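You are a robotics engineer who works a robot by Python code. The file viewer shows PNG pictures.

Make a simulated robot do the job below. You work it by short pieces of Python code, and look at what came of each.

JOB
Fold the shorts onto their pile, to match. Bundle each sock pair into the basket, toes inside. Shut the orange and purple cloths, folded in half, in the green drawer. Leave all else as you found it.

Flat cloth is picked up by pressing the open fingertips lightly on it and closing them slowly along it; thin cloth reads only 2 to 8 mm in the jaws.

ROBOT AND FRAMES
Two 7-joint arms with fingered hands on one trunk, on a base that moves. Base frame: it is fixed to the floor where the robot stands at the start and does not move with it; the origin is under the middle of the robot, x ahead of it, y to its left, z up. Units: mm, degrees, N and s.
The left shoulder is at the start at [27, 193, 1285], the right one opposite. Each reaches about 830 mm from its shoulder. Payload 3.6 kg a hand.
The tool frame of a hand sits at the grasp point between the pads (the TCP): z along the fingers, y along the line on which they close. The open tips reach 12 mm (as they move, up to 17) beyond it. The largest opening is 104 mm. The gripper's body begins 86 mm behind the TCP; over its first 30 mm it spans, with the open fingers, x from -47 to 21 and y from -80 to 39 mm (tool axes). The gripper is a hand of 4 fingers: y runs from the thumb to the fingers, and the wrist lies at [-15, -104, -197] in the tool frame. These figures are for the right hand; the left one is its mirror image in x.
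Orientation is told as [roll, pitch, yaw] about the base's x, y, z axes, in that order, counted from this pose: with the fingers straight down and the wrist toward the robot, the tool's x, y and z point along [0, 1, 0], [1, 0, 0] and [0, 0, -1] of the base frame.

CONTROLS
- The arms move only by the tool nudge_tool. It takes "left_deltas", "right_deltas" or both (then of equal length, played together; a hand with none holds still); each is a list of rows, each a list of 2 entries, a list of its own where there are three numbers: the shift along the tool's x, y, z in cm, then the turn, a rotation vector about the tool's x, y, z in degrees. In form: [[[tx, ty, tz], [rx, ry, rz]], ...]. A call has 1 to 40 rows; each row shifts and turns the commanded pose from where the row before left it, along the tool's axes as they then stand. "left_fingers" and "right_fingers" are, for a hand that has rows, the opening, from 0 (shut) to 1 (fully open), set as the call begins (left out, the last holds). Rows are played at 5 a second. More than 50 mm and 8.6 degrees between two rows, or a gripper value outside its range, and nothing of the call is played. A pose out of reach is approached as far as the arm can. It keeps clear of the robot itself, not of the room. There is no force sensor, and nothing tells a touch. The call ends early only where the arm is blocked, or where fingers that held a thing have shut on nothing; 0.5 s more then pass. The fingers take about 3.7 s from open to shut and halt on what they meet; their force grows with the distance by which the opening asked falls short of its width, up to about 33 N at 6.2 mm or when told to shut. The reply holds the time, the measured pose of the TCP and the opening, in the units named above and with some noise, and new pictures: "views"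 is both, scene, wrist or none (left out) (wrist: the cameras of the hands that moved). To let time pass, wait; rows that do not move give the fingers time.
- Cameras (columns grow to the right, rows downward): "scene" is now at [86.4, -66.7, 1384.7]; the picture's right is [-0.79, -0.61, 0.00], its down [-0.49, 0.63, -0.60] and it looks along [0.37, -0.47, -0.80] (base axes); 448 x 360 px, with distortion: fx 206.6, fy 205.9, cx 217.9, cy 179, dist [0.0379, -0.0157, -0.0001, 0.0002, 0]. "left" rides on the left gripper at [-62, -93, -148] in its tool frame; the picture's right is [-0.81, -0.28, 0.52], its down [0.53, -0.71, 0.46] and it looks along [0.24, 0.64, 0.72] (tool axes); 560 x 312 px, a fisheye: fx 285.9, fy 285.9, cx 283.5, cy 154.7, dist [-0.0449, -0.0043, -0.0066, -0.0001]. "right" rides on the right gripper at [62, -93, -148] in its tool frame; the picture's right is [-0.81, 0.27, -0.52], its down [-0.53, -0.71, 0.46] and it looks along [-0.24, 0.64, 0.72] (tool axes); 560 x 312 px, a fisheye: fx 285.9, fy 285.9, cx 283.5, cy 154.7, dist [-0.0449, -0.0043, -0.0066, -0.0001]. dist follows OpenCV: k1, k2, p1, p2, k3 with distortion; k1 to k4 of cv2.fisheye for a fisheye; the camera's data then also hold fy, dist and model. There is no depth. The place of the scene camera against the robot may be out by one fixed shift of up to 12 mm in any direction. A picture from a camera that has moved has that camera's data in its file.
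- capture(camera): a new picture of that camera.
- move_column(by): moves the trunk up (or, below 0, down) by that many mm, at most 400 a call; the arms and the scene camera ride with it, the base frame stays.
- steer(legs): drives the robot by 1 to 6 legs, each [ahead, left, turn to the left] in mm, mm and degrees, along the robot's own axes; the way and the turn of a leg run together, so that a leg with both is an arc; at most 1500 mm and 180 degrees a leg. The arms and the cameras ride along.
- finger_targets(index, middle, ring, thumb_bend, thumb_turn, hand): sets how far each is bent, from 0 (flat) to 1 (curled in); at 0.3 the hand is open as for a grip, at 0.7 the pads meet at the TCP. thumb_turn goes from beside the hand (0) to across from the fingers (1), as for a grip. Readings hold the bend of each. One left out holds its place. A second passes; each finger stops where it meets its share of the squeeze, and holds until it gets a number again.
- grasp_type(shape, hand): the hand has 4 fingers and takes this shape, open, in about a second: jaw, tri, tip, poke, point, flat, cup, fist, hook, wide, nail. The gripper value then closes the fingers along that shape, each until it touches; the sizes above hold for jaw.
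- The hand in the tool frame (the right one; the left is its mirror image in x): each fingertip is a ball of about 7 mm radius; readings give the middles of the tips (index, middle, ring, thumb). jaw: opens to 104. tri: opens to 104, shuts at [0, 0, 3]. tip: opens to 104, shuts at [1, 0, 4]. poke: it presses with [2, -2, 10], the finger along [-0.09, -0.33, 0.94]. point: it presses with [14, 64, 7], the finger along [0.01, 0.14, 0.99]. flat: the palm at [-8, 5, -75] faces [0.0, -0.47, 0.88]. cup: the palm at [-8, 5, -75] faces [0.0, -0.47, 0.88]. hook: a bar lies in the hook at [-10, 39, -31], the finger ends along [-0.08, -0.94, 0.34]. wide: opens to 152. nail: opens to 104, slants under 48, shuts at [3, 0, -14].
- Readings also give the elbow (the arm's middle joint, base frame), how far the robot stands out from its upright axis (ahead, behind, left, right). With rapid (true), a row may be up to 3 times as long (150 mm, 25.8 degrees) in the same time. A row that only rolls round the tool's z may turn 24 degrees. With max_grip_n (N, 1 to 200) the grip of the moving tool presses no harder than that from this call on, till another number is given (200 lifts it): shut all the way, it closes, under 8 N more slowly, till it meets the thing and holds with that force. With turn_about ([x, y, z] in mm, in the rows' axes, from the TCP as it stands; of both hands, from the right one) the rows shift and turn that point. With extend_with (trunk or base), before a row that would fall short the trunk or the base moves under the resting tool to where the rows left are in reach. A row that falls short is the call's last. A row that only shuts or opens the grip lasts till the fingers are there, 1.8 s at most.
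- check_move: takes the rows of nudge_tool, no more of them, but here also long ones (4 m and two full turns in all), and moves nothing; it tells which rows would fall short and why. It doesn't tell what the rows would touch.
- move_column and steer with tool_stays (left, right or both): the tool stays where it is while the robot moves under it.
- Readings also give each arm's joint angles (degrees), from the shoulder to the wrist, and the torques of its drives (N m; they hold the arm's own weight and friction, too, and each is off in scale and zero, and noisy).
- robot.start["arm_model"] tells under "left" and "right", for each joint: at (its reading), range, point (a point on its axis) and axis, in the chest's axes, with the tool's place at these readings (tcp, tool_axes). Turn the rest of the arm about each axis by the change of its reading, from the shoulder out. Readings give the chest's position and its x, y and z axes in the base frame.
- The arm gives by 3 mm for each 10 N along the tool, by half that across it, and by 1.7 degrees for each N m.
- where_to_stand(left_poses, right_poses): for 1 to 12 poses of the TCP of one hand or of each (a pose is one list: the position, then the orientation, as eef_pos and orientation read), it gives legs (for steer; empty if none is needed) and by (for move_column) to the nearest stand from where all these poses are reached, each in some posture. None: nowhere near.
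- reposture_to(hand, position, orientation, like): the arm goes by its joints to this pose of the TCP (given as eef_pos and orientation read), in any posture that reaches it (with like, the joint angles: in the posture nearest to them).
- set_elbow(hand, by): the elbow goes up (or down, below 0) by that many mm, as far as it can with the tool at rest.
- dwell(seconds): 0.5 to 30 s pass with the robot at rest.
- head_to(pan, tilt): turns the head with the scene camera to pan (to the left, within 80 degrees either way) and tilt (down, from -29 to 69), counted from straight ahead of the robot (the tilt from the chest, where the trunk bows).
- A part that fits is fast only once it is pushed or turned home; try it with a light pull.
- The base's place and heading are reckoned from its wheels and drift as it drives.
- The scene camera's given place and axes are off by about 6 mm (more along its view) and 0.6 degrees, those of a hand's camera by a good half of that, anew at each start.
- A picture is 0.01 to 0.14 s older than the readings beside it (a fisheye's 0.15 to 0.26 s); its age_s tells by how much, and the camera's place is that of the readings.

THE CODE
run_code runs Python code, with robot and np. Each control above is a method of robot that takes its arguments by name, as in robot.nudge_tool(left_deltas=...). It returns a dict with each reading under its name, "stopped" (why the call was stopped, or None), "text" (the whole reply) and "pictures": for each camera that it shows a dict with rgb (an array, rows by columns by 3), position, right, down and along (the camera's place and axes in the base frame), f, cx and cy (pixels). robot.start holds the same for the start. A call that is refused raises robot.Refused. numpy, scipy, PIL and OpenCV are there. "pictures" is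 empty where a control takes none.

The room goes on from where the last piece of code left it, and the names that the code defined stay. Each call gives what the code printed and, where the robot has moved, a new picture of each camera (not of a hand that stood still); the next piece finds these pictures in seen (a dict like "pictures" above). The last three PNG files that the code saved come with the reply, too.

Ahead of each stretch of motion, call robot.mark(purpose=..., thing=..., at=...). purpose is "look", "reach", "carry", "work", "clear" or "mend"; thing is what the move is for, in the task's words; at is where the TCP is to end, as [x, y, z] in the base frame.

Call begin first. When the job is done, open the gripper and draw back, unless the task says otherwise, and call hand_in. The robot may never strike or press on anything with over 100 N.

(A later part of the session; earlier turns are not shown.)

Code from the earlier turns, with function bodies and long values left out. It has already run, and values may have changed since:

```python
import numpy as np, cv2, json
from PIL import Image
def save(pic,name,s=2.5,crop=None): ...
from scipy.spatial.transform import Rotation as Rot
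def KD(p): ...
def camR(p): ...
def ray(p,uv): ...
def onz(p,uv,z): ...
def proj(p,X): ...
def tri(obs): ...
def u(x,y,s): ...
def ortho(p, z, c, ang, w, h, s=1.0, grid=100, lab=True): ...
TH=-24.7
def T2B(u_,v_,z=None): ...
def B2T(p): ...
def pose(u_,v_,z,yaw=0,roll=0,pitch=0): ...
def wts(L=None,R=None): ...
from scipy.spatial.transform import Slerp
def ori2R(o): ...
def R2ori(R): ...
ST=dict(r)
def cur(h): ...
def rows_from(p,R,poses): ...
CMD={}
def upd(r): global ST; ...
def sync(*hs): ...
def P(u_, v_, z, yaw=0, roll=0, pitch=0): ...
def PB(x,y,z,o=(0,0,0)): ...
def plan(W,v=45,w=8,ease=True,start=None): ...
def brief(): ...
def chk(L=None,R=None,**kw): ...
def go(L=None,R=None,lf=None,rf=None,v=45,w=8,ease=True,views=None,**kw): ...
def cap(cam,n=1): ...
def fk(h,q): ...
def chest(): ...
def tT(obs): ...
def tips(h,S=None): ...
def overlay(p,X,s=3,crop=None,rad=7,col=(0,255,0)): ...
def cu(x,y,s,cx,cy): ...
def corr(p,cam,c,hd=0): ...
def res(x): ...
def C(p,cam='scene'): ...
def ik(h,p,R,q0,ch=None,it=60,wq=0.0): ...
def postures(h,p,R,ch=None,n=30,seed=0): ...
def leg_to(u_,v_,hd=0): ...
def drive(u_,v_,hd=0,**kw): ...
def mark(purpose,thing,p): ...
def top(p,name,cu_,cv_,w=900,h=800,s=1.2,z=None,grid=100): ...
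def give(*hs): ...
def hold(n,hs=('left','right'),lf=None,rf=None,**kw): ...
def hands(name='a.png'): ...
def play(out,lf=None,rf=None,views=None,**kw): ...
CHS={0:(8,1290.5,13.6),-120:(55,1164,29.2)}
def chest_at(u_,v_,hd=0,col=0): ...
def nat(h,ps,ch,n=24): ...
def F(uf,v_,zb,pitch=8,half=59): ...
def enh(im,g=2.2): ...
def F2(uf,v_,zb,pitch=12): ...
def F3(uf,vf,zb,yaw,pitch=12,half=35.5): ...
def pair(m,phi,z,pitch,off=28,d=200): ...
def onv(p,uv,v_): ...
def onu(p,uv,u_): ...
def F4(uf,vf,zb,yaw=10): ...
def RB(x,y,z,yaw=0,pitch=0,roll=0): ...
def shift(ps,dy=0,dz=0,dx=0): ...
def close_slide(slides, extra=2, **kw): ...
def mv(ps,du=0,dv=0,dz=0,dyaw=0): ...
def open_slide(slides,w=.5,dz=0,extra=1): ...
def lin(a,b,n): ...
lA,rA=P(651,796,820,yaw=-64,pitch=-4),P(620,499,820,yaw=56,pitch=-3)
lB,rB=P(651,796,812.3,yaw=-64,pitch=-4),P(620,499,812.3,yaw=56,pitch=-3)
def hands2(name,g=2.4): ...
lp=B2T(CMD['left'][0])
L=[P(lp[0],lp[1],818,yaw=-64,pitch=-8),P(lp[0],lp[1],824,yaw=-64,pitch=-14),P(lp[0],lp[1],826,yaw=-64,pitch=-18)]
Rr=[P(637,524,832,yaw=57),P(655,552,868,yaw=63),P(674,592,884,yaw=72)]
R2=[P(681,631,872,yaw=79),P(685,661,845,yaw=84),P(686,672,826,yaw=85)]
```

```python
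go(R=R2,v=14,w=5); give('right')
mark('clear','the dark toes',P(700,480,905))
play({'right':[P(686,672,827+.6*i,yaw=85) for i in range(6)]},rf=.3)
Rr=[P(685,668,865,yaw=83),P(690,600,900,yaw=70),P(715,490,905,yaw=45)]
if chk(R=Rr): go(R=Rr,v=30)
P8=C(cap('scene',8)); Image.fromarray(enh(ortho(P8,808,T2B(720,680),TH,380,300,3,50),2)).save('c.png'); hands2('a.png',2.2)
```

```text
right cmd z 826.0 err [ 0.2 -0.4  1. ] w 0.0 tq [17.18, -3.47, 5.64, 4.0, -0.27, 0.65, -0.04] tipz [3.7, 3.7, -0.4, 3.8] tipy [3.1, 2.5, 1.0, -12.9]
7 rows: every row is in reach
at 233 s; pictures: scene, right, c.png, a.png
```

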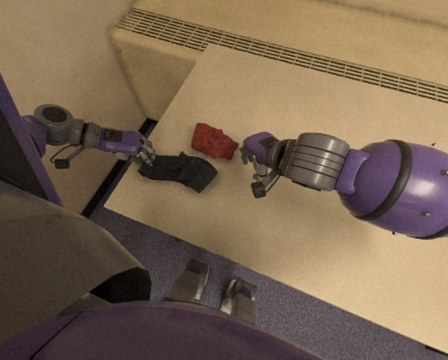

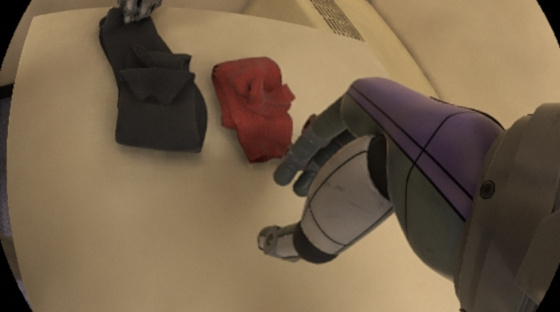

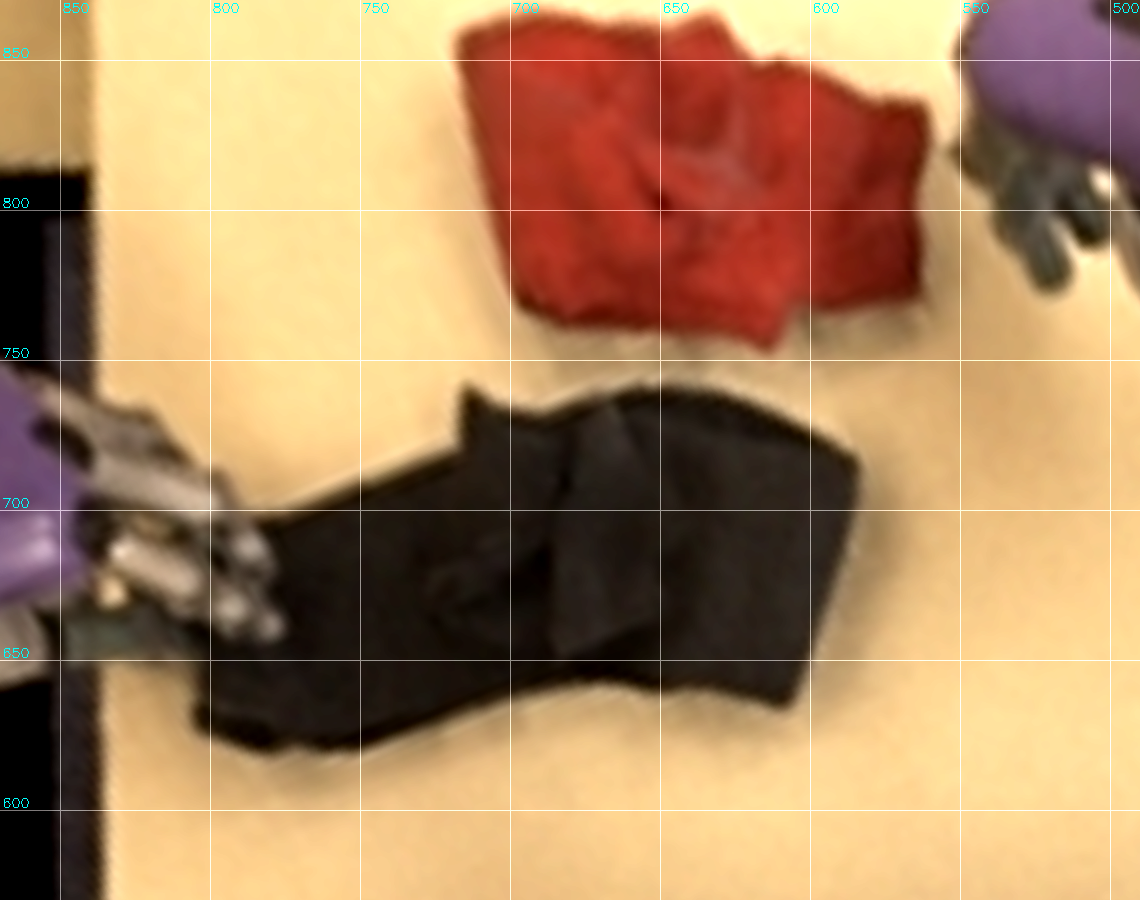

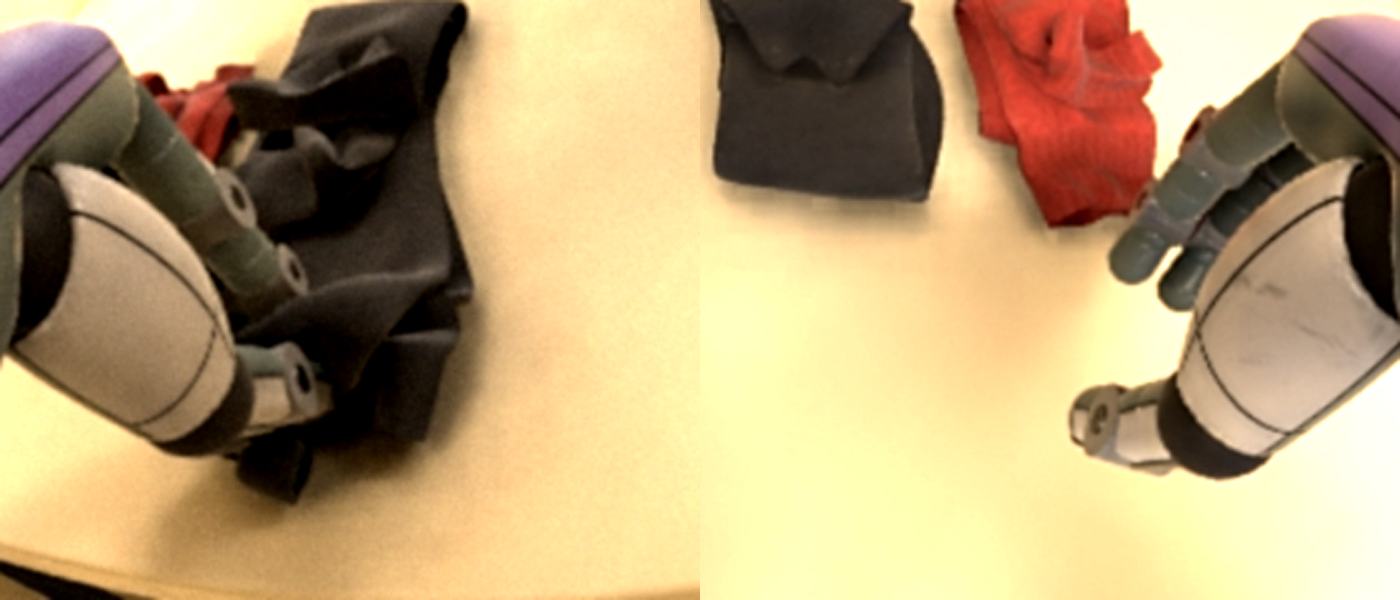

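```python
L=[P(664,764,858,yaw=-67,pitch=-6),P(677,724,898,yaw=-74,pitch=4),P(688,680,918,yaw=-84,pitch=8),P(689,642,897,yaw=-92,pitch=8),P(687,616,853,yaw=-95,pitch=5),P(687,612,833,yaw=-95,pitch=2)]
Rr=[P(735,478,905,yaw=52),P(760,466,905,yaw=60),P(785,460,905,yaw=68),P(795,462,905,yaw=74),P(800,466,905,yaw=78),P(802,468,905,yaw=80)]
if chk(L,Rr,v=18,w=5):
    mark('work','fold the dark cuffs over the toes',L[-1])
    go(L,Rr,rf=1,v=[18,18,18,18,16,9],w=5); give()
    mark('clear','the dark bundle',P(687,650,890))
    play({'left':[P(687,612-.8*i,834+1.2*i,yaw=-95,pitch=2) for i in range(6)]},.3)
    go(L=[P(687,608,875,yaw=-95),P(686,650,895,yaw=-93)],lf=.62,v=14)
P8=C(cap('scene',8)); Image.fromarray(enh(ortho(P8,815,T2B(740,650),TH,340,300,3.2,50),2)).save('c.png')
save(enh(cap('right',8)['rgb'],2.2),'a.png',5,crop=(40,0,300,200)); save(enh(cap('left',8)['rgb'],2.4),'b.png',5,crop=(220,100,440,312))
```

```text
16 rows: every row is in reach
left cmd z 833.0 err [0.8 0.3 0.9] w 0.0 tq [7.58, 8.03, 4.69, 4.48, 0.42, 0.18, 0.11] tipz [5.3, 4.0, 1.3, 3.3] tipy [3.6, 1.9, 0.0, -13.3]
right cmd z 905.0 err [0.4 0.1 0.8] w 98.0 tq [20.22, 0.88, 6.32, 2.27, 0.16, 0.64, -0.02] tipz [2.8, 3.6, 1.5, 0.8] tipy [58.1, 59.2, 58.5, -58.7]
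at 241 s; pictures: scene, right, left, c.png, a.png, b.png
```

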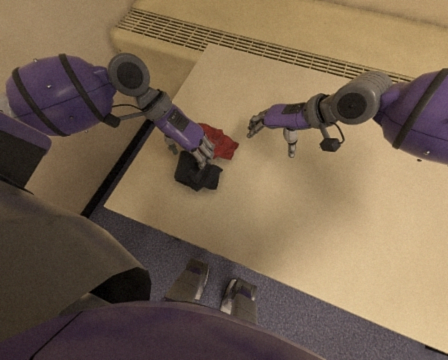

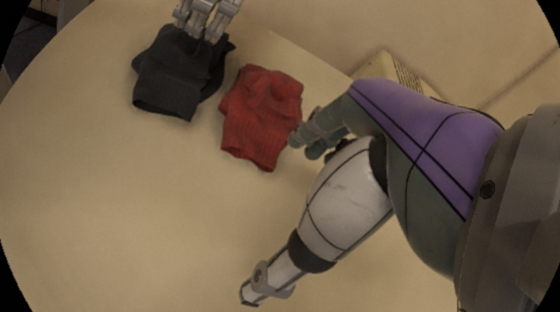

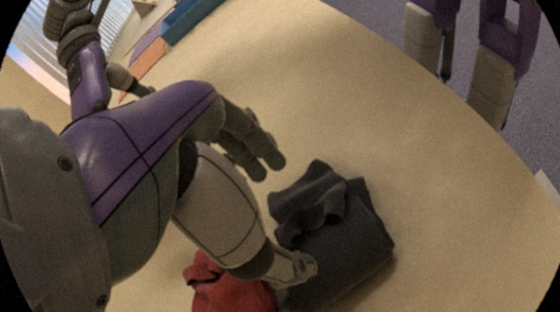

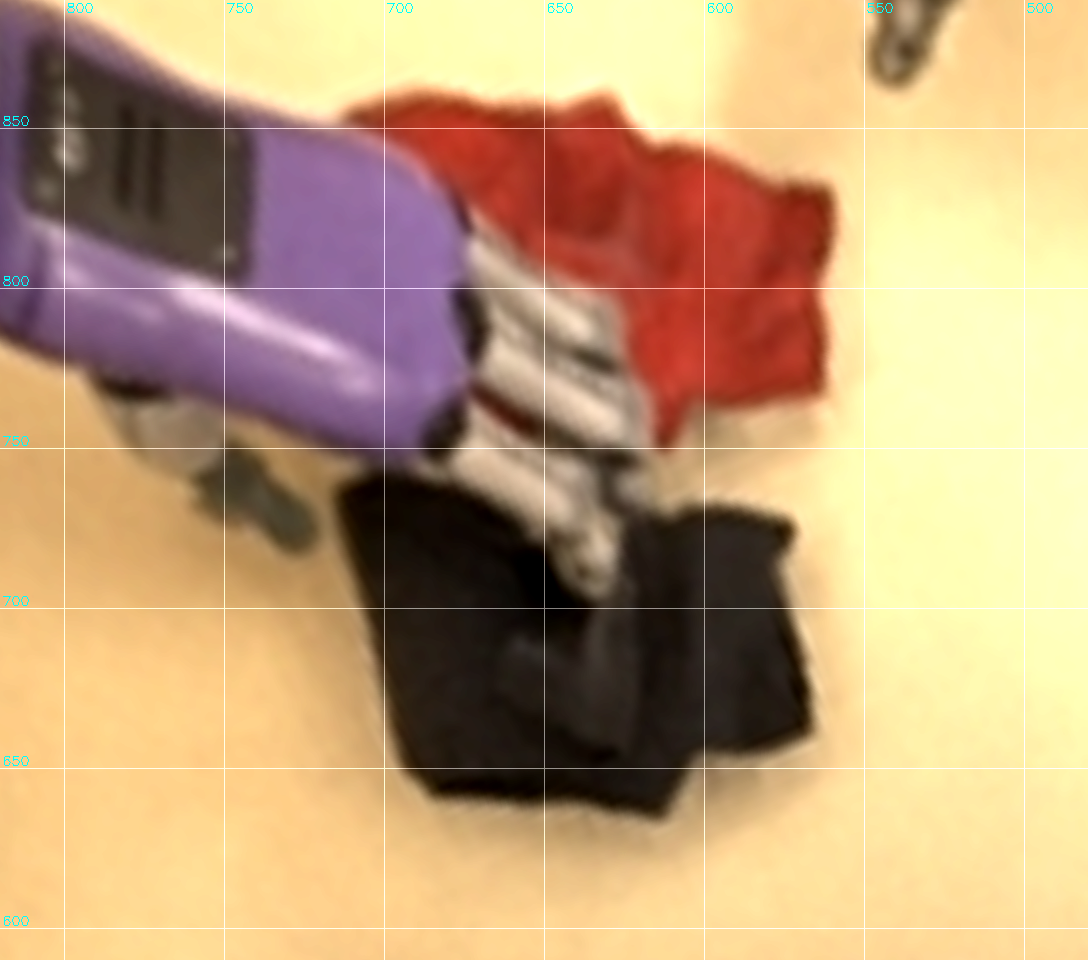

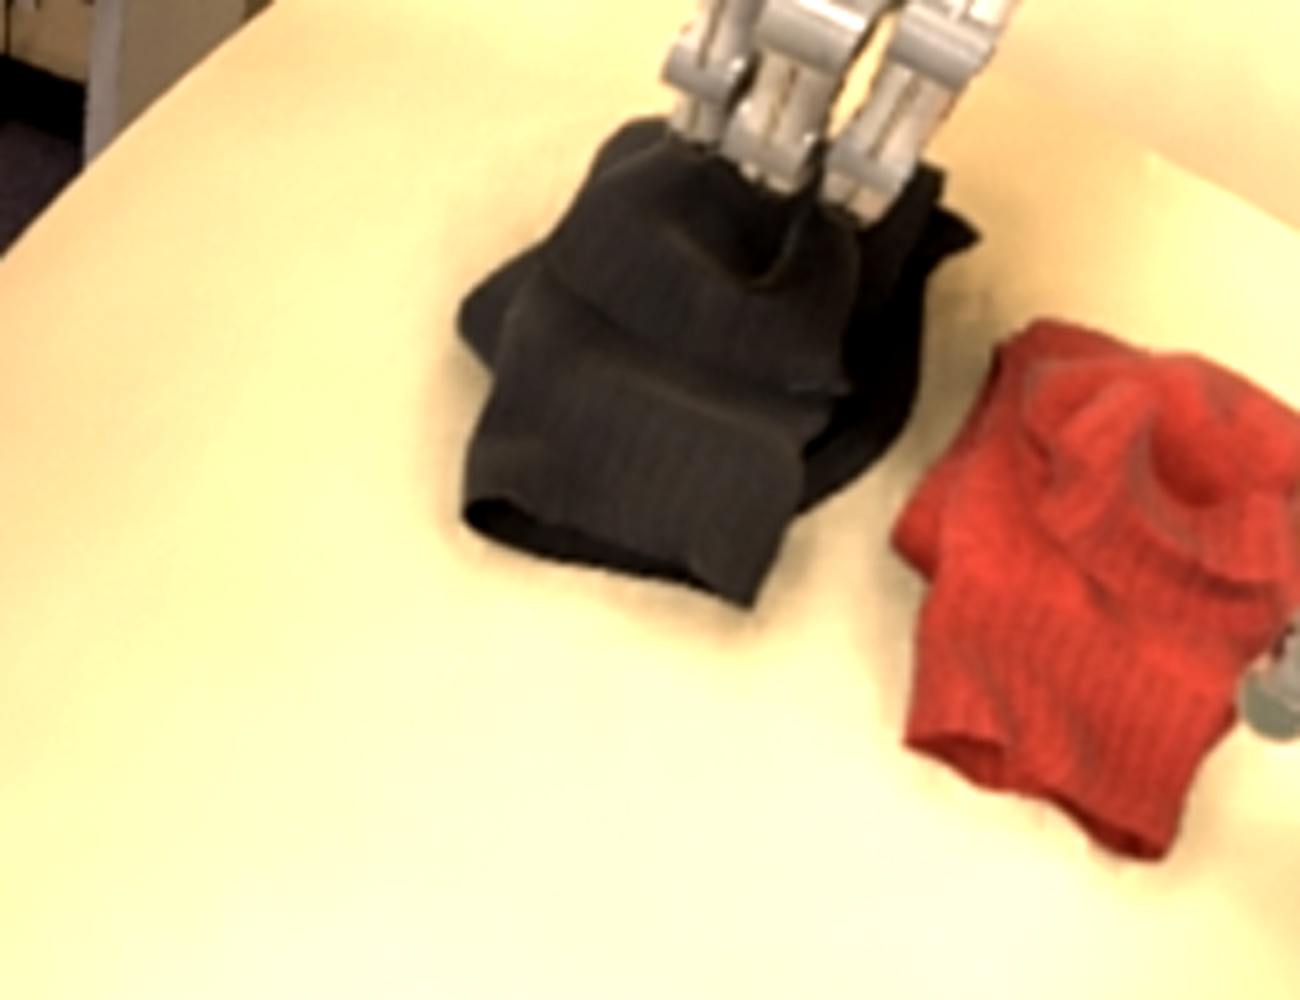

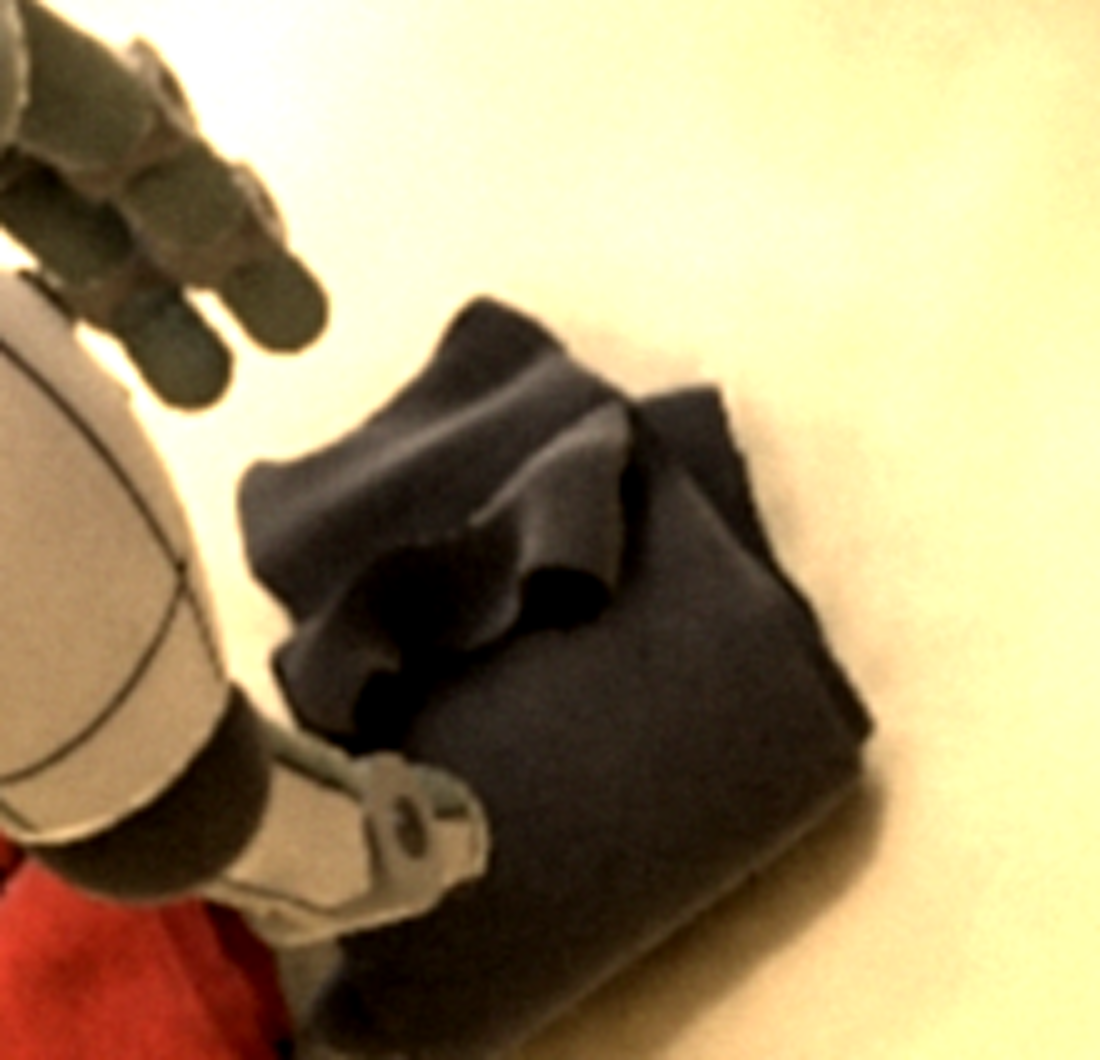

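```python
L=[P(684,648,875,yaw=-92),P(684,648,840,yaw=-92),P(684,648,813,yaw=-92)]
mark('reach','the dark bundle',L[-1])
go(L,lf=1,v=[8,12,9]); give('left')
mark('work','grip the dark bundle',L[-1])
hold(20,('left',),lf=0); give('left')
save(enh(cap('right',8)['rgb'],2.2),'a.png',5,crop=(40,0,300,200)); save(enh(cap('left',8)['rgb'],2.4),'b.png',5,crop=(200,100,420,312))
```

```text
left cmd z 813.0 err [ 1.3 -0.2  0.8] w 98.6 tq [6.68, 9.43, 4.0, 3.84, 0.25, 0.18, 0.13] tipz [2.7, 3.2, 0.1, 1.0] tipy [57.4, 59.4, 59.6, -60.5]
left cmd z 813.0 err [ 1.5 -0.1  1.5] w 3.2 tq [6.91, 8.78, 4.0, 3.04, 0.1, 0.04, 0.17] tipz [4.1, 4.9, 1.0, 2.9] tipy [6.1, 4.3, 2.7, -21.8]
at 252 s; pictures: scene, left, a.png, b.png
```

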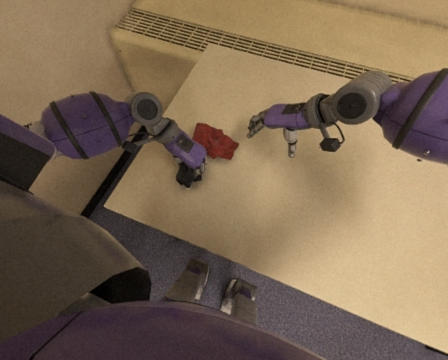

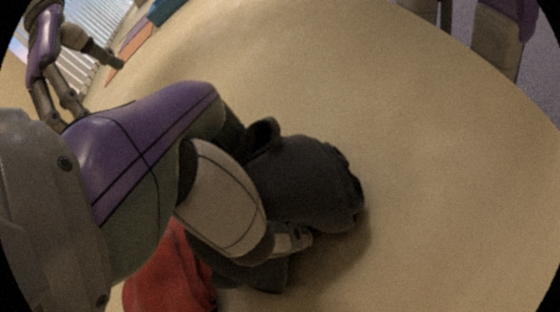

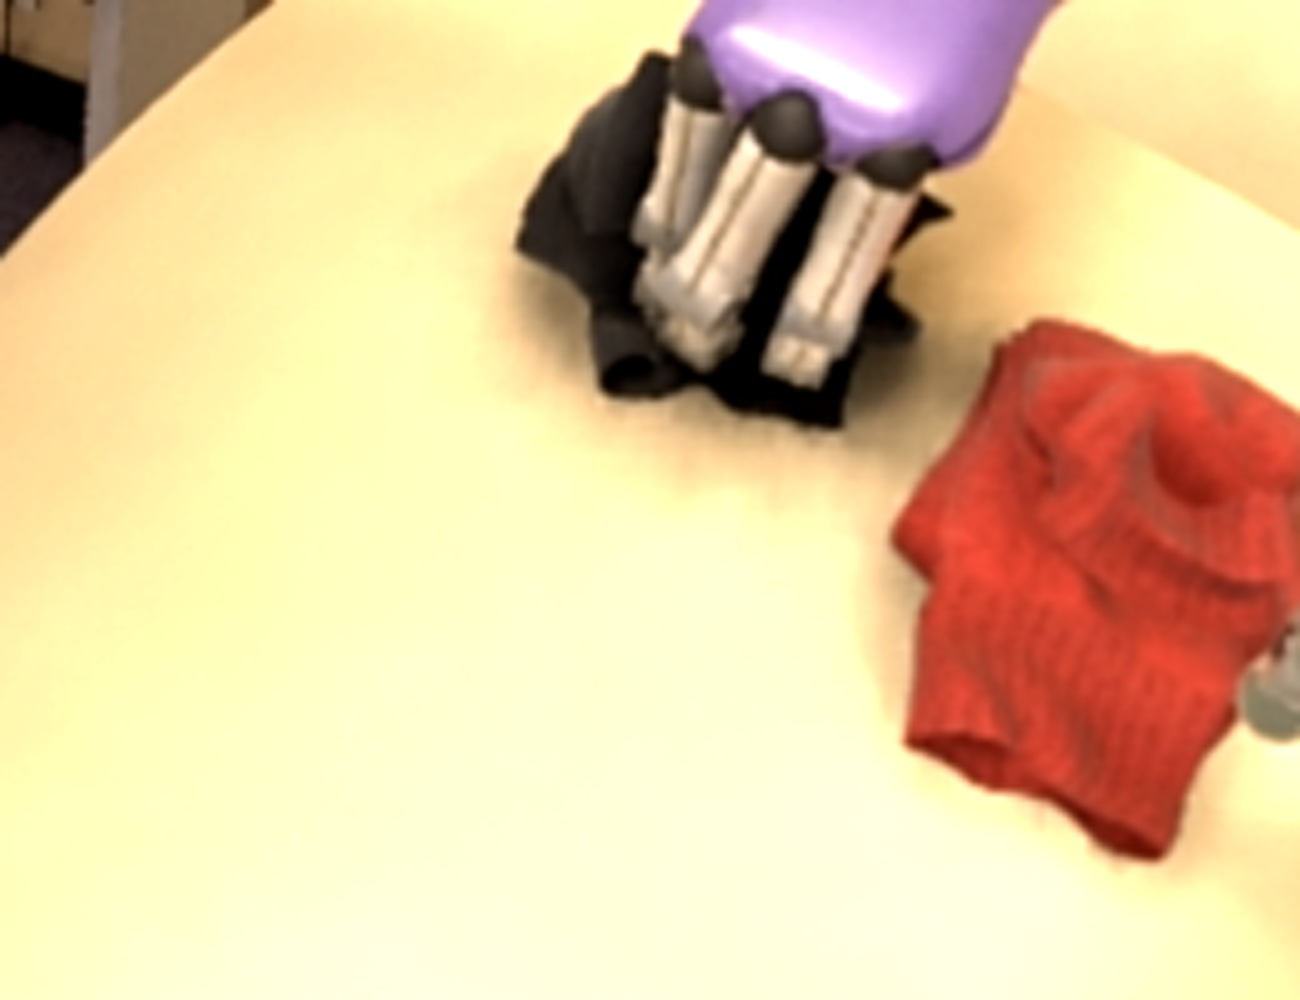

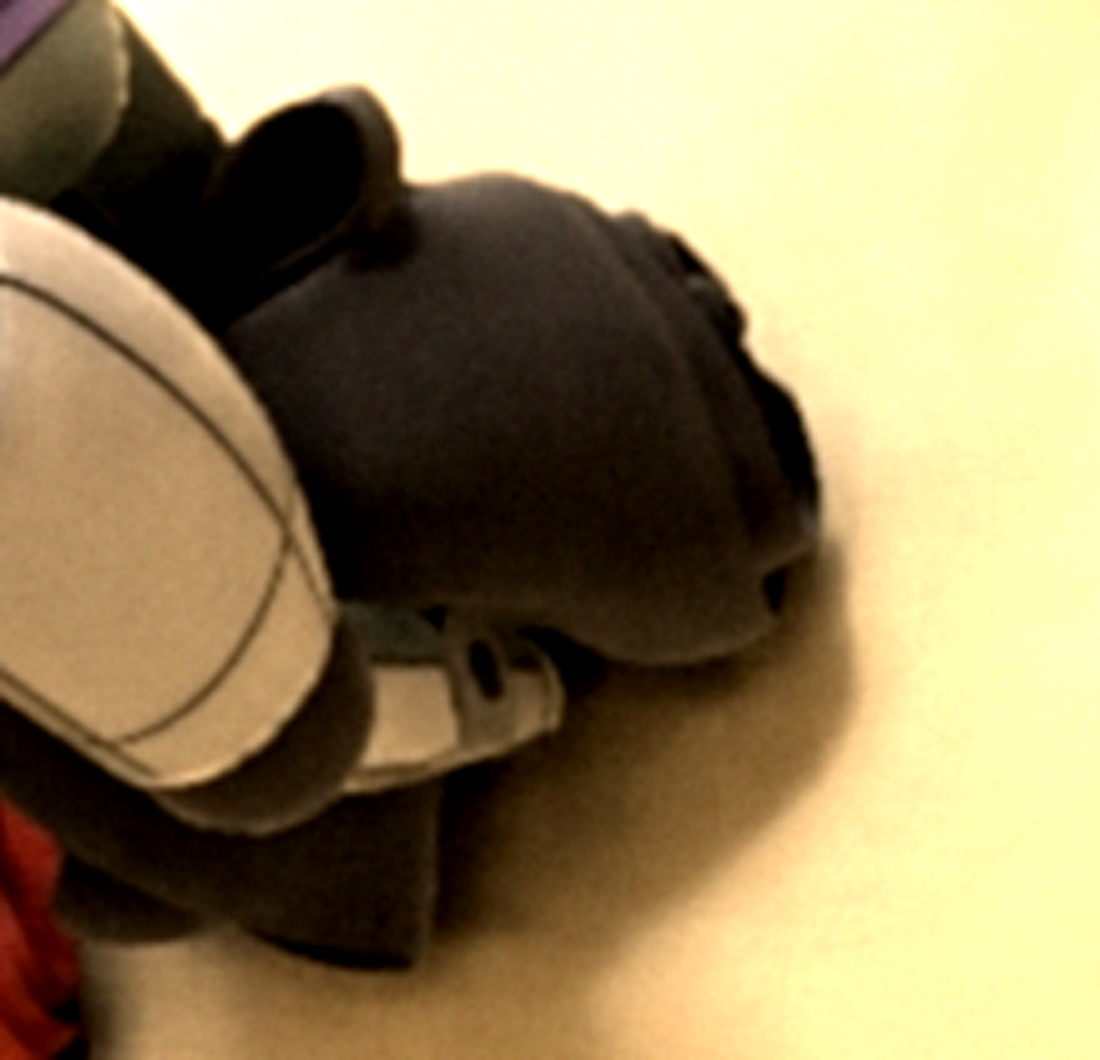

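```python
L=[P(684,650,850,yaw=-92),P(690,690,905,yaw=-88),P(700,712,925,yaw=-84),P(700,714,926,yaw=-84),P(700,714,926,yaw=-84)]
Rr=[P(802,490,905,yaw=82),P(803,590,900,yaw=87),P(803,650,880,yaw=90),P(803,654,840,yaw=90),P(803,654,813,yaw=90)]
if chk(L,Rr,v=30):
    mark('reach','the red bundle',Rr[-1])
    go(L,Rr,v=[12,28,24,14,9]); give()
    hands2('a.png',2)
```

```text
10 rows: every row is in reach
left cmd z 926.0 err [ 0.6 -0.7  0.4] w 3.0 tq [8.18, 11.21, 5.46, 2.41, 0.52, 0.26, 0.21] tipz [4.1, 5.4, 1.0, 2.9] tipy [6.1, 3.7, 2.7, -22.3]
right cmd z 813.0 err [ 0.1 -0.1  1.7] w 98.0 tq [21.19, -3.64, 4.22, 2.86, 0.17, 0.32, -0.04] tipz [2.8, 3.6, 1.5, 1.7] tipy [58.1, 59.2, 58.5, -60.5]
at 255 s; pictures: scene, right, left, a.png
```

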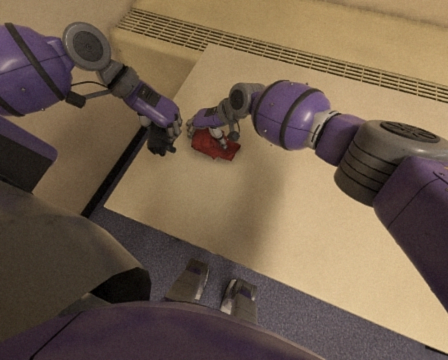

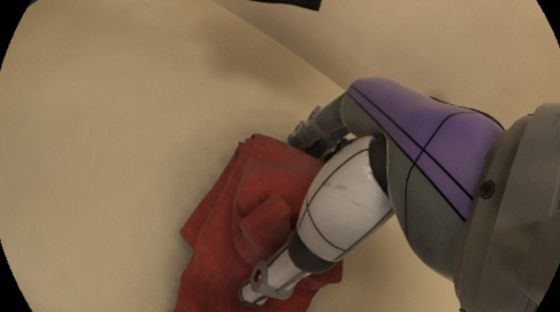

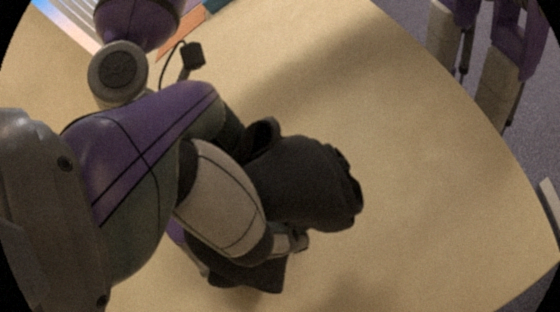

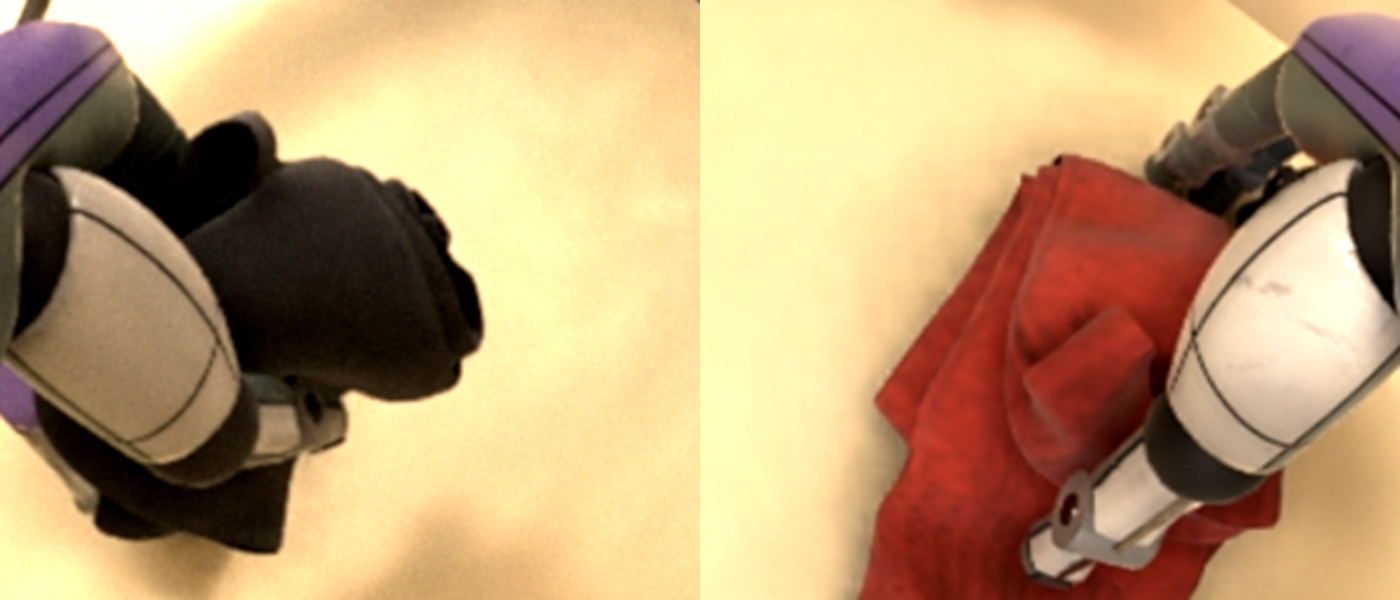

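```python
mark('work','grip the red bundle',CMD['right'])
hold(20,('right',),rf=0); give('right')
mark('carry','both sock bundles',P(790,-225,930))
Rr=[P(803,652,850,yaw=90),P(815,590,915,yaw=86),RB(450,0,932,80)];L=[CMD['left'],P(705,705,928,yaw=-84),RB(335,215,930,-84)]
if chk(L,Rr,v=30):
    go(L,Rr,v=[12,26,30]); give()
    hands2('a.png',1.8)
```

```text
right cmd z 813.0 err [ 0.  -0.3  2.1] w 1.3 tq [19.91, -2.67, 4.1, 2.44, 0.13, 0.38, -0.06] tipz [4.1, 5.0, 1.0, 2.8] tipy [1.1, 1.5, 1.2, -26.5]
10 rows: every row is in reach
left cmd z 930.0 err [1.5 0.2 0.2] w 3.0 tq [8.53, 10.33, 5.07, 3.08, 0.54, 0.3, 0.15] tipz [4.1, 5.4, 1.0, 2.9] tipy [6.1, 3.7, 2.7, -22.3]
right cmd z 932.0 err [ 0.2 -0.5  1.9] w 0.9 tq [21.77, 0.7, 6.44, 2.37, 0.39, 0.54, -0.04] tipz [4.1, 5.0, 1.0, 3.1] tipy [1.1, 1.5, 1.2, -24.9]
at 266 s; pictures: scene, right, left, a.png
```

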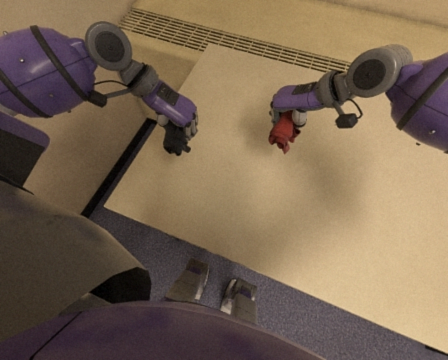

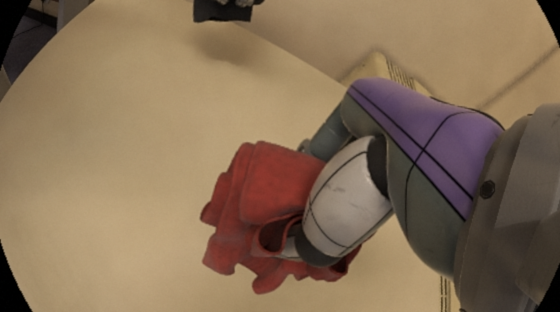

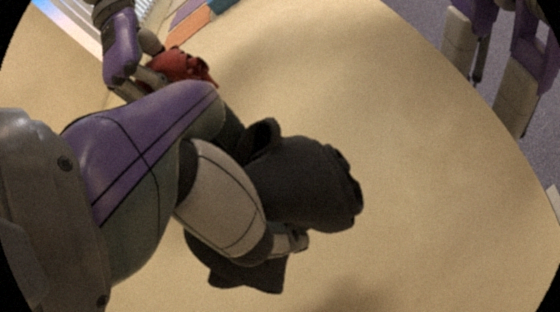

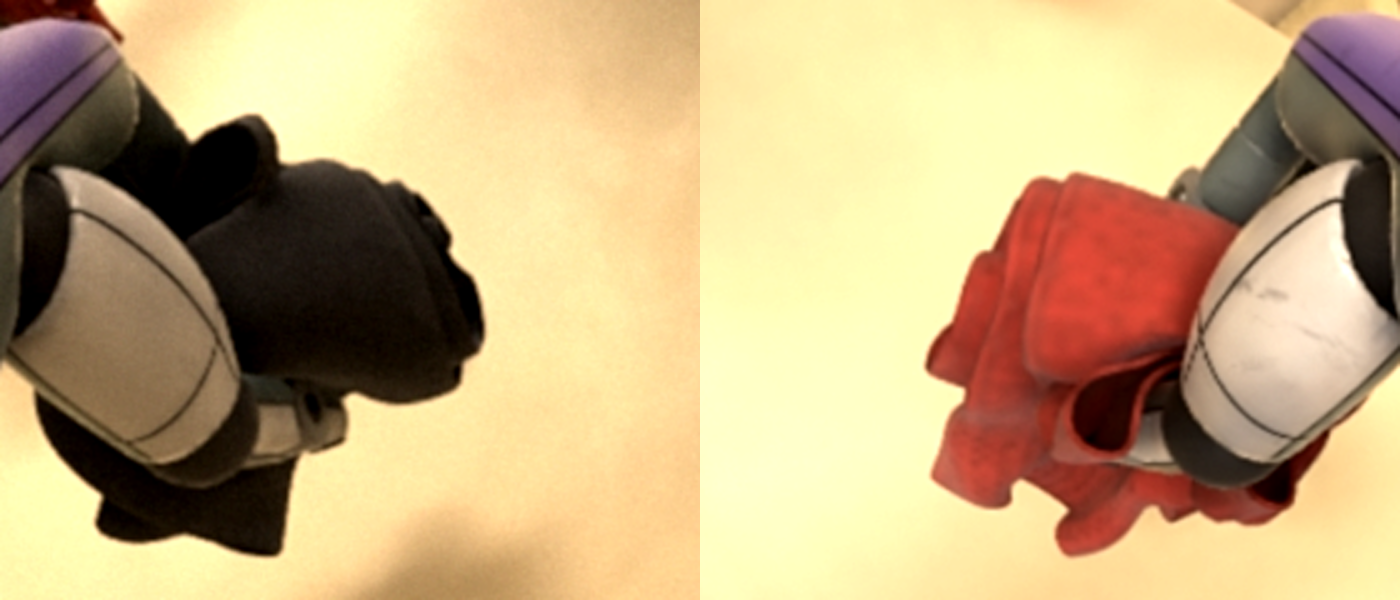

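```python
import inspect
brief()
print([k for k in ST.keys()])
```

```text
left T[715.1, 677.4, 930.2] o[0.1, -0.1, -83.6] w3.0 j[26, 61, -25, 114, 89, -68, -56]
right T[831.0, 462.9, 933.9] o[0.1, 0.1, 80.7] w0.9 j[82, 32, -88, 92, 87, -46, -26]
base T[381.0, 459.0] hd 0.6 chest T[387.0, 456.0, 1291.0] tilt 13.6 trunk [-508.0, 28.0] out [500.0, 260.0, 540.0, 400.0] t=266.3
['stopped', 'text', 'time_s', 'left_eef_pos', 'left_orientation', 'left_width', 'left_shape', 'left_bend', 'left_fingertips', 'left_joint angles', 'left_joint torques', 'left_elbow', 'right_eef_pos', 'right_orientation', 'right_width', 'right_shape', 'right_bend', 'right_fingertips', 'right_joint angles', 'right_joint torques', 'right_elbow', 'trunk travel left (down, up)', 'robot x, y, heading', 'stands out', 'chest position', 'chest axes', 'head pan, tilt', 'pictures', "left joints allow a turn about the tool's z of", "right joints allow a turn about the tool's z of"]
at 266 s; pictures: none, as the robot has not moved
```

```python
p=cap('scene',3); save(p,'a.png',2.4)
hands2('b.png',1.0) if False else None
l=cap('left',2); r=cap('right',2)
Image.fromarray(np.vstack([cv2.resize(l['rgb'],None,fx=1.6,fy=1.6),cv2.resize(r['rgb'],None,fx=1.6,fy=1.6)])).save('b.png')
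print(ST['left_elbow'],ST['right_elbow'],ST['stands out'])
print(CHS)
```

```text
[802.0, 640.0, 1135.0] [660.0, -169.0, 1186.0] [500.0, 260.0, 540.0, 400.0]
{0: (8, 1290.5, 13.6), -120: (55, 1164, 29.2)}
at 267 s; pictures: a.png, b.png
```

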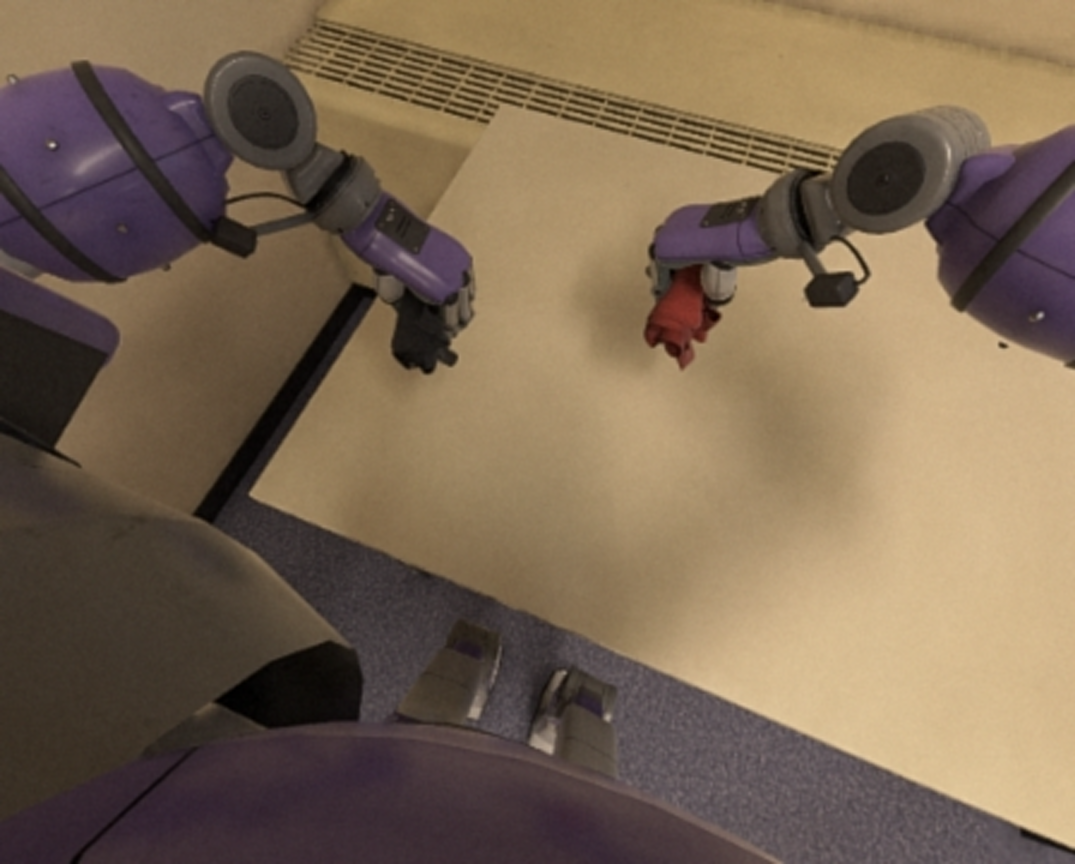

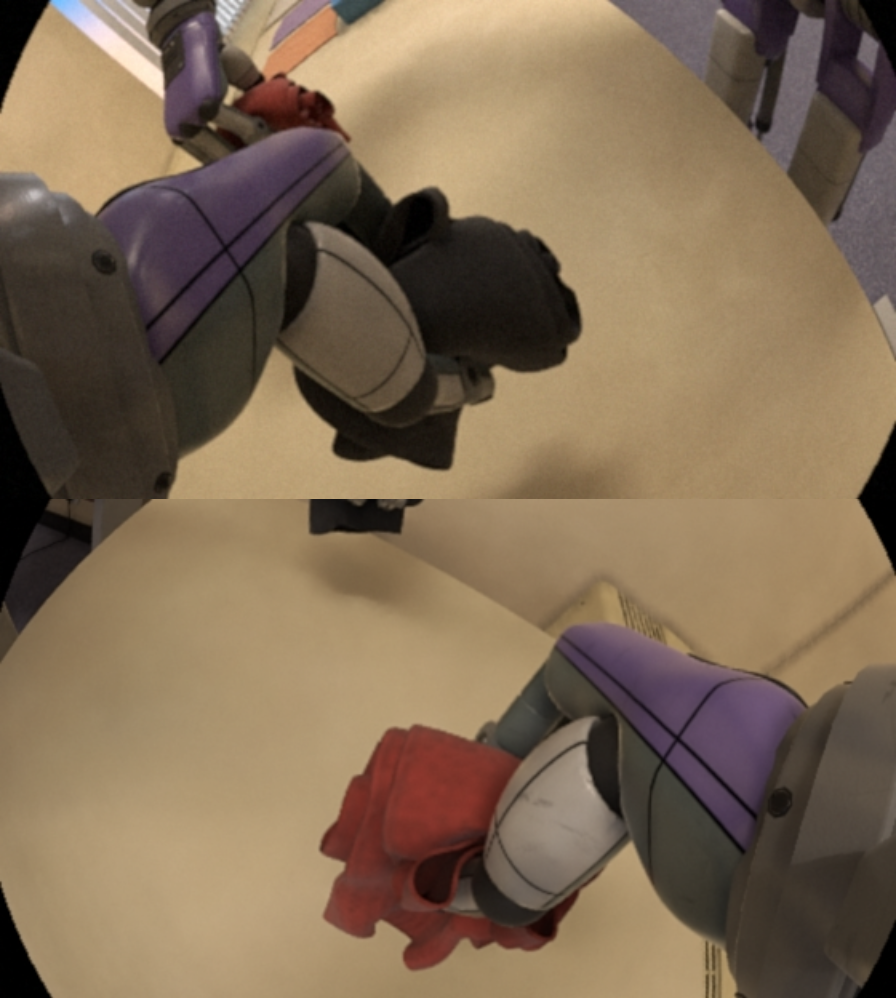

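```python
mark('carry','both sock bundles',P(780,-230,932))
upd(robot.head_to(pan=0,tilt=52))
drive(335,-230,0)
p=C(cap('scene',3)); save(p,'a.png',2.4); top(p,'b.png',800,-300,900,800,1.2,z=860)
PBK=p
```

```text
stopped None
left T[669.5, -9.9, 930.2] o[0.2, -0.1, -83.6] w3.0 j[25, 61, -25, 114, 89, -68, -56]
right T[785.4, -223.7, 933.7] o[0.2, 0.2, 80.7] w0.9 j[82, 32, -88, 92, 87, -46, -26]
base T[335.0, -232.0] hd 0.4 chest T[342.0, -230.0, 1291.0] tilt 13.6 trunk [-508.0, 28.0] out [500.0, 260.0, 540.0, 400.0] t=274.8
at 275 s; pictures: scene, right, left, a.png, b.png
```

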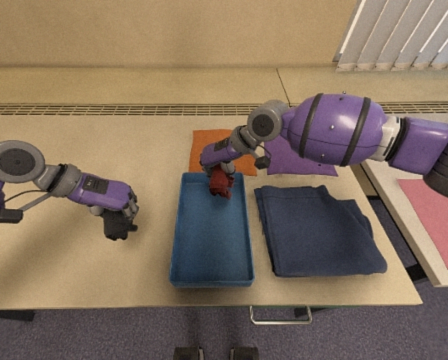

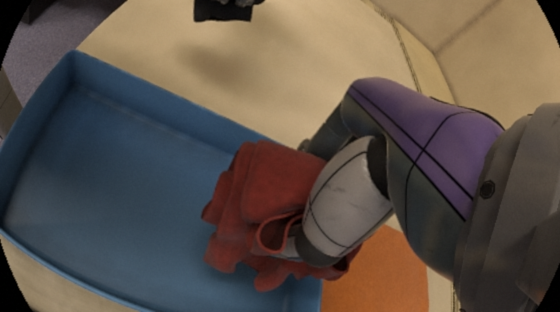

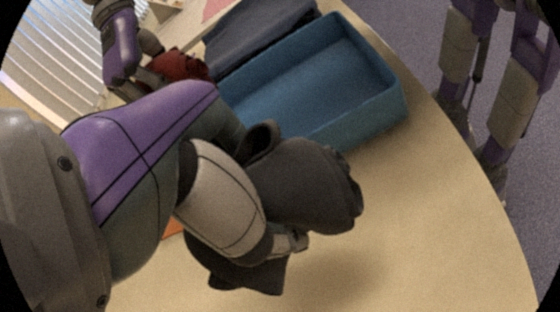

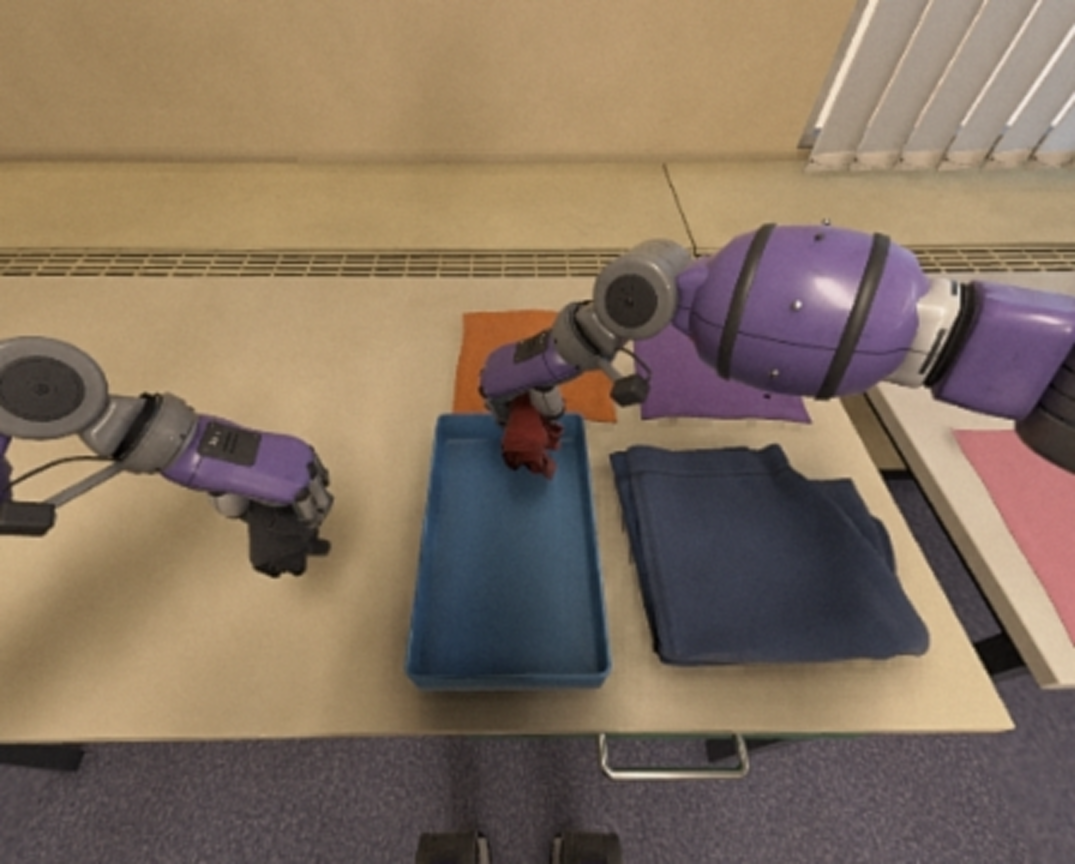

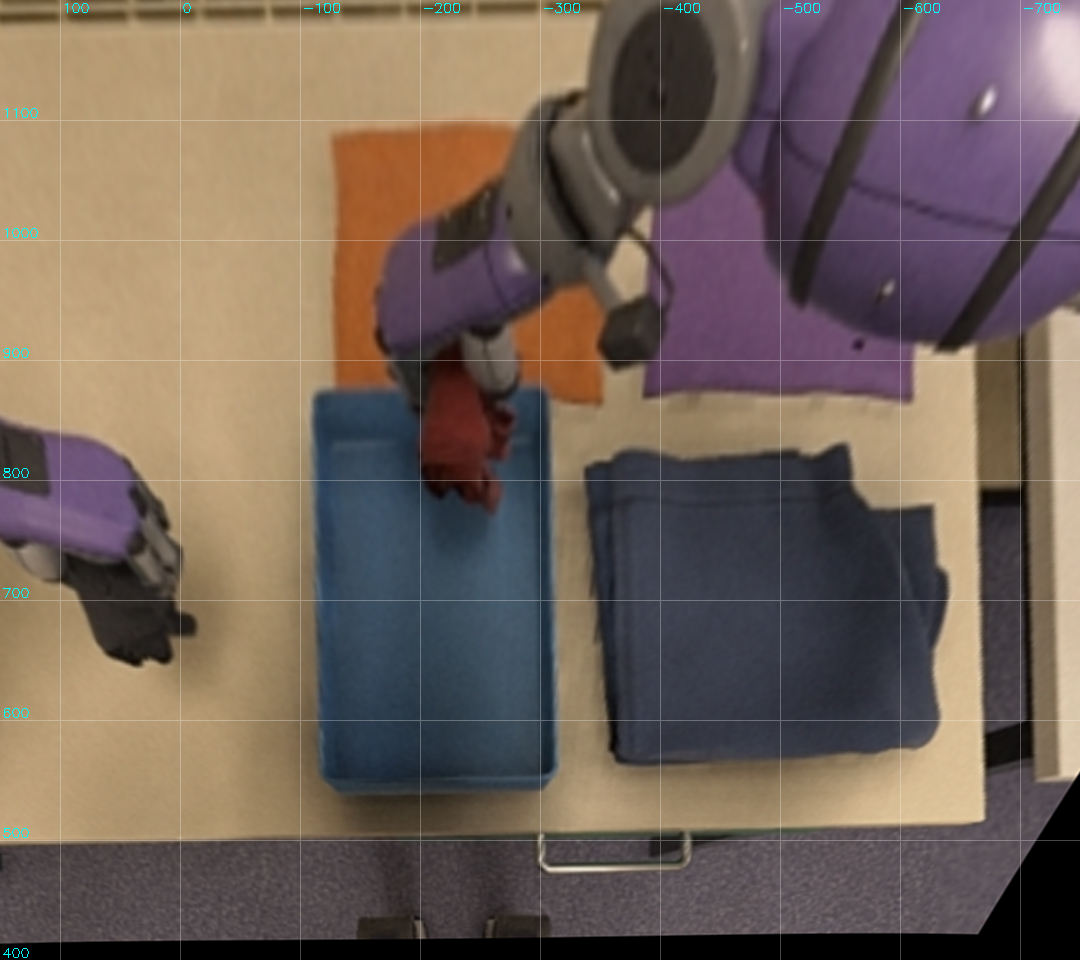

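```python
Lw=[P(640,-150,928,yaw=-86),P(633,-210,900,yaw=-88),P(633,-211,821,yaw=-88)]
Rw=[P(787,-217,905,yaw=84),P(788,-213,860,yaw=87),P(788,-213,821,yaw=88)]
chk(Lw,Rw,v=[40,35,25])
```

```text
10 rows: every row is in reach
at 275 s; pictures: scene
```

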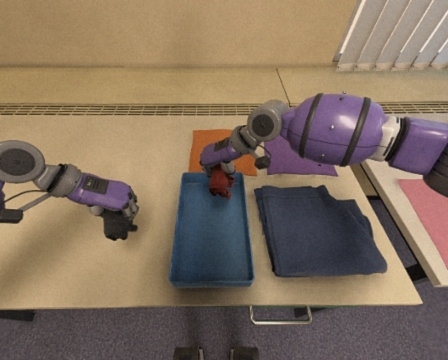

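```python
mark('carry','both sock bundles into the basket',Lw[-1])
go(Lw,Rw,v=[40,35,22]); brief(); give()
p=C(cap('scene',3)); save(p,'a.png',4,crop=(130,130,330,310))
```

```text
left T[632.3, -211.7, 821.0] o[0.1, -0.1, -88.0] w3.0 j[30, 32, -51, 108, 56, -63, -41]
right T[787.9, -213.4, 821.5] o[-0.1, -0.1, 88.0] w0.9 j[71, 22, -88, 70, 95, -42, -52]
base T[335.0, -232.0] hd 0.4 chest T[341.0, -231.0, 1291.0] tilt 13.5 trunk [-508.0, 28.0] out [520.0, 260.0, 420.0, 350.0] t=277.5
left cmd z 821.0 err [-0.7 -0.7  0. ] w 3.0 tq [8.1, 1.76, 3.3, 5.74, 0.25, 0.47, 0.16] tipz [4.1, 5.4, 1.0, 2.9] tipy [6.1, 3.7, 2.7, -22.3]
right cmd z 821.0 err [-0.1 -0.4  0.5] w 0.9 tq [20.57, 0.48, 5.07, 3.24, 0.32, 0.37, -0.01] tipz [4.1, 5.0, 1.0, 2.9] tipy [1.1, 1.5, 1.2, -25.6]
at 277 s; pictures: scene, right, left, a.png
```

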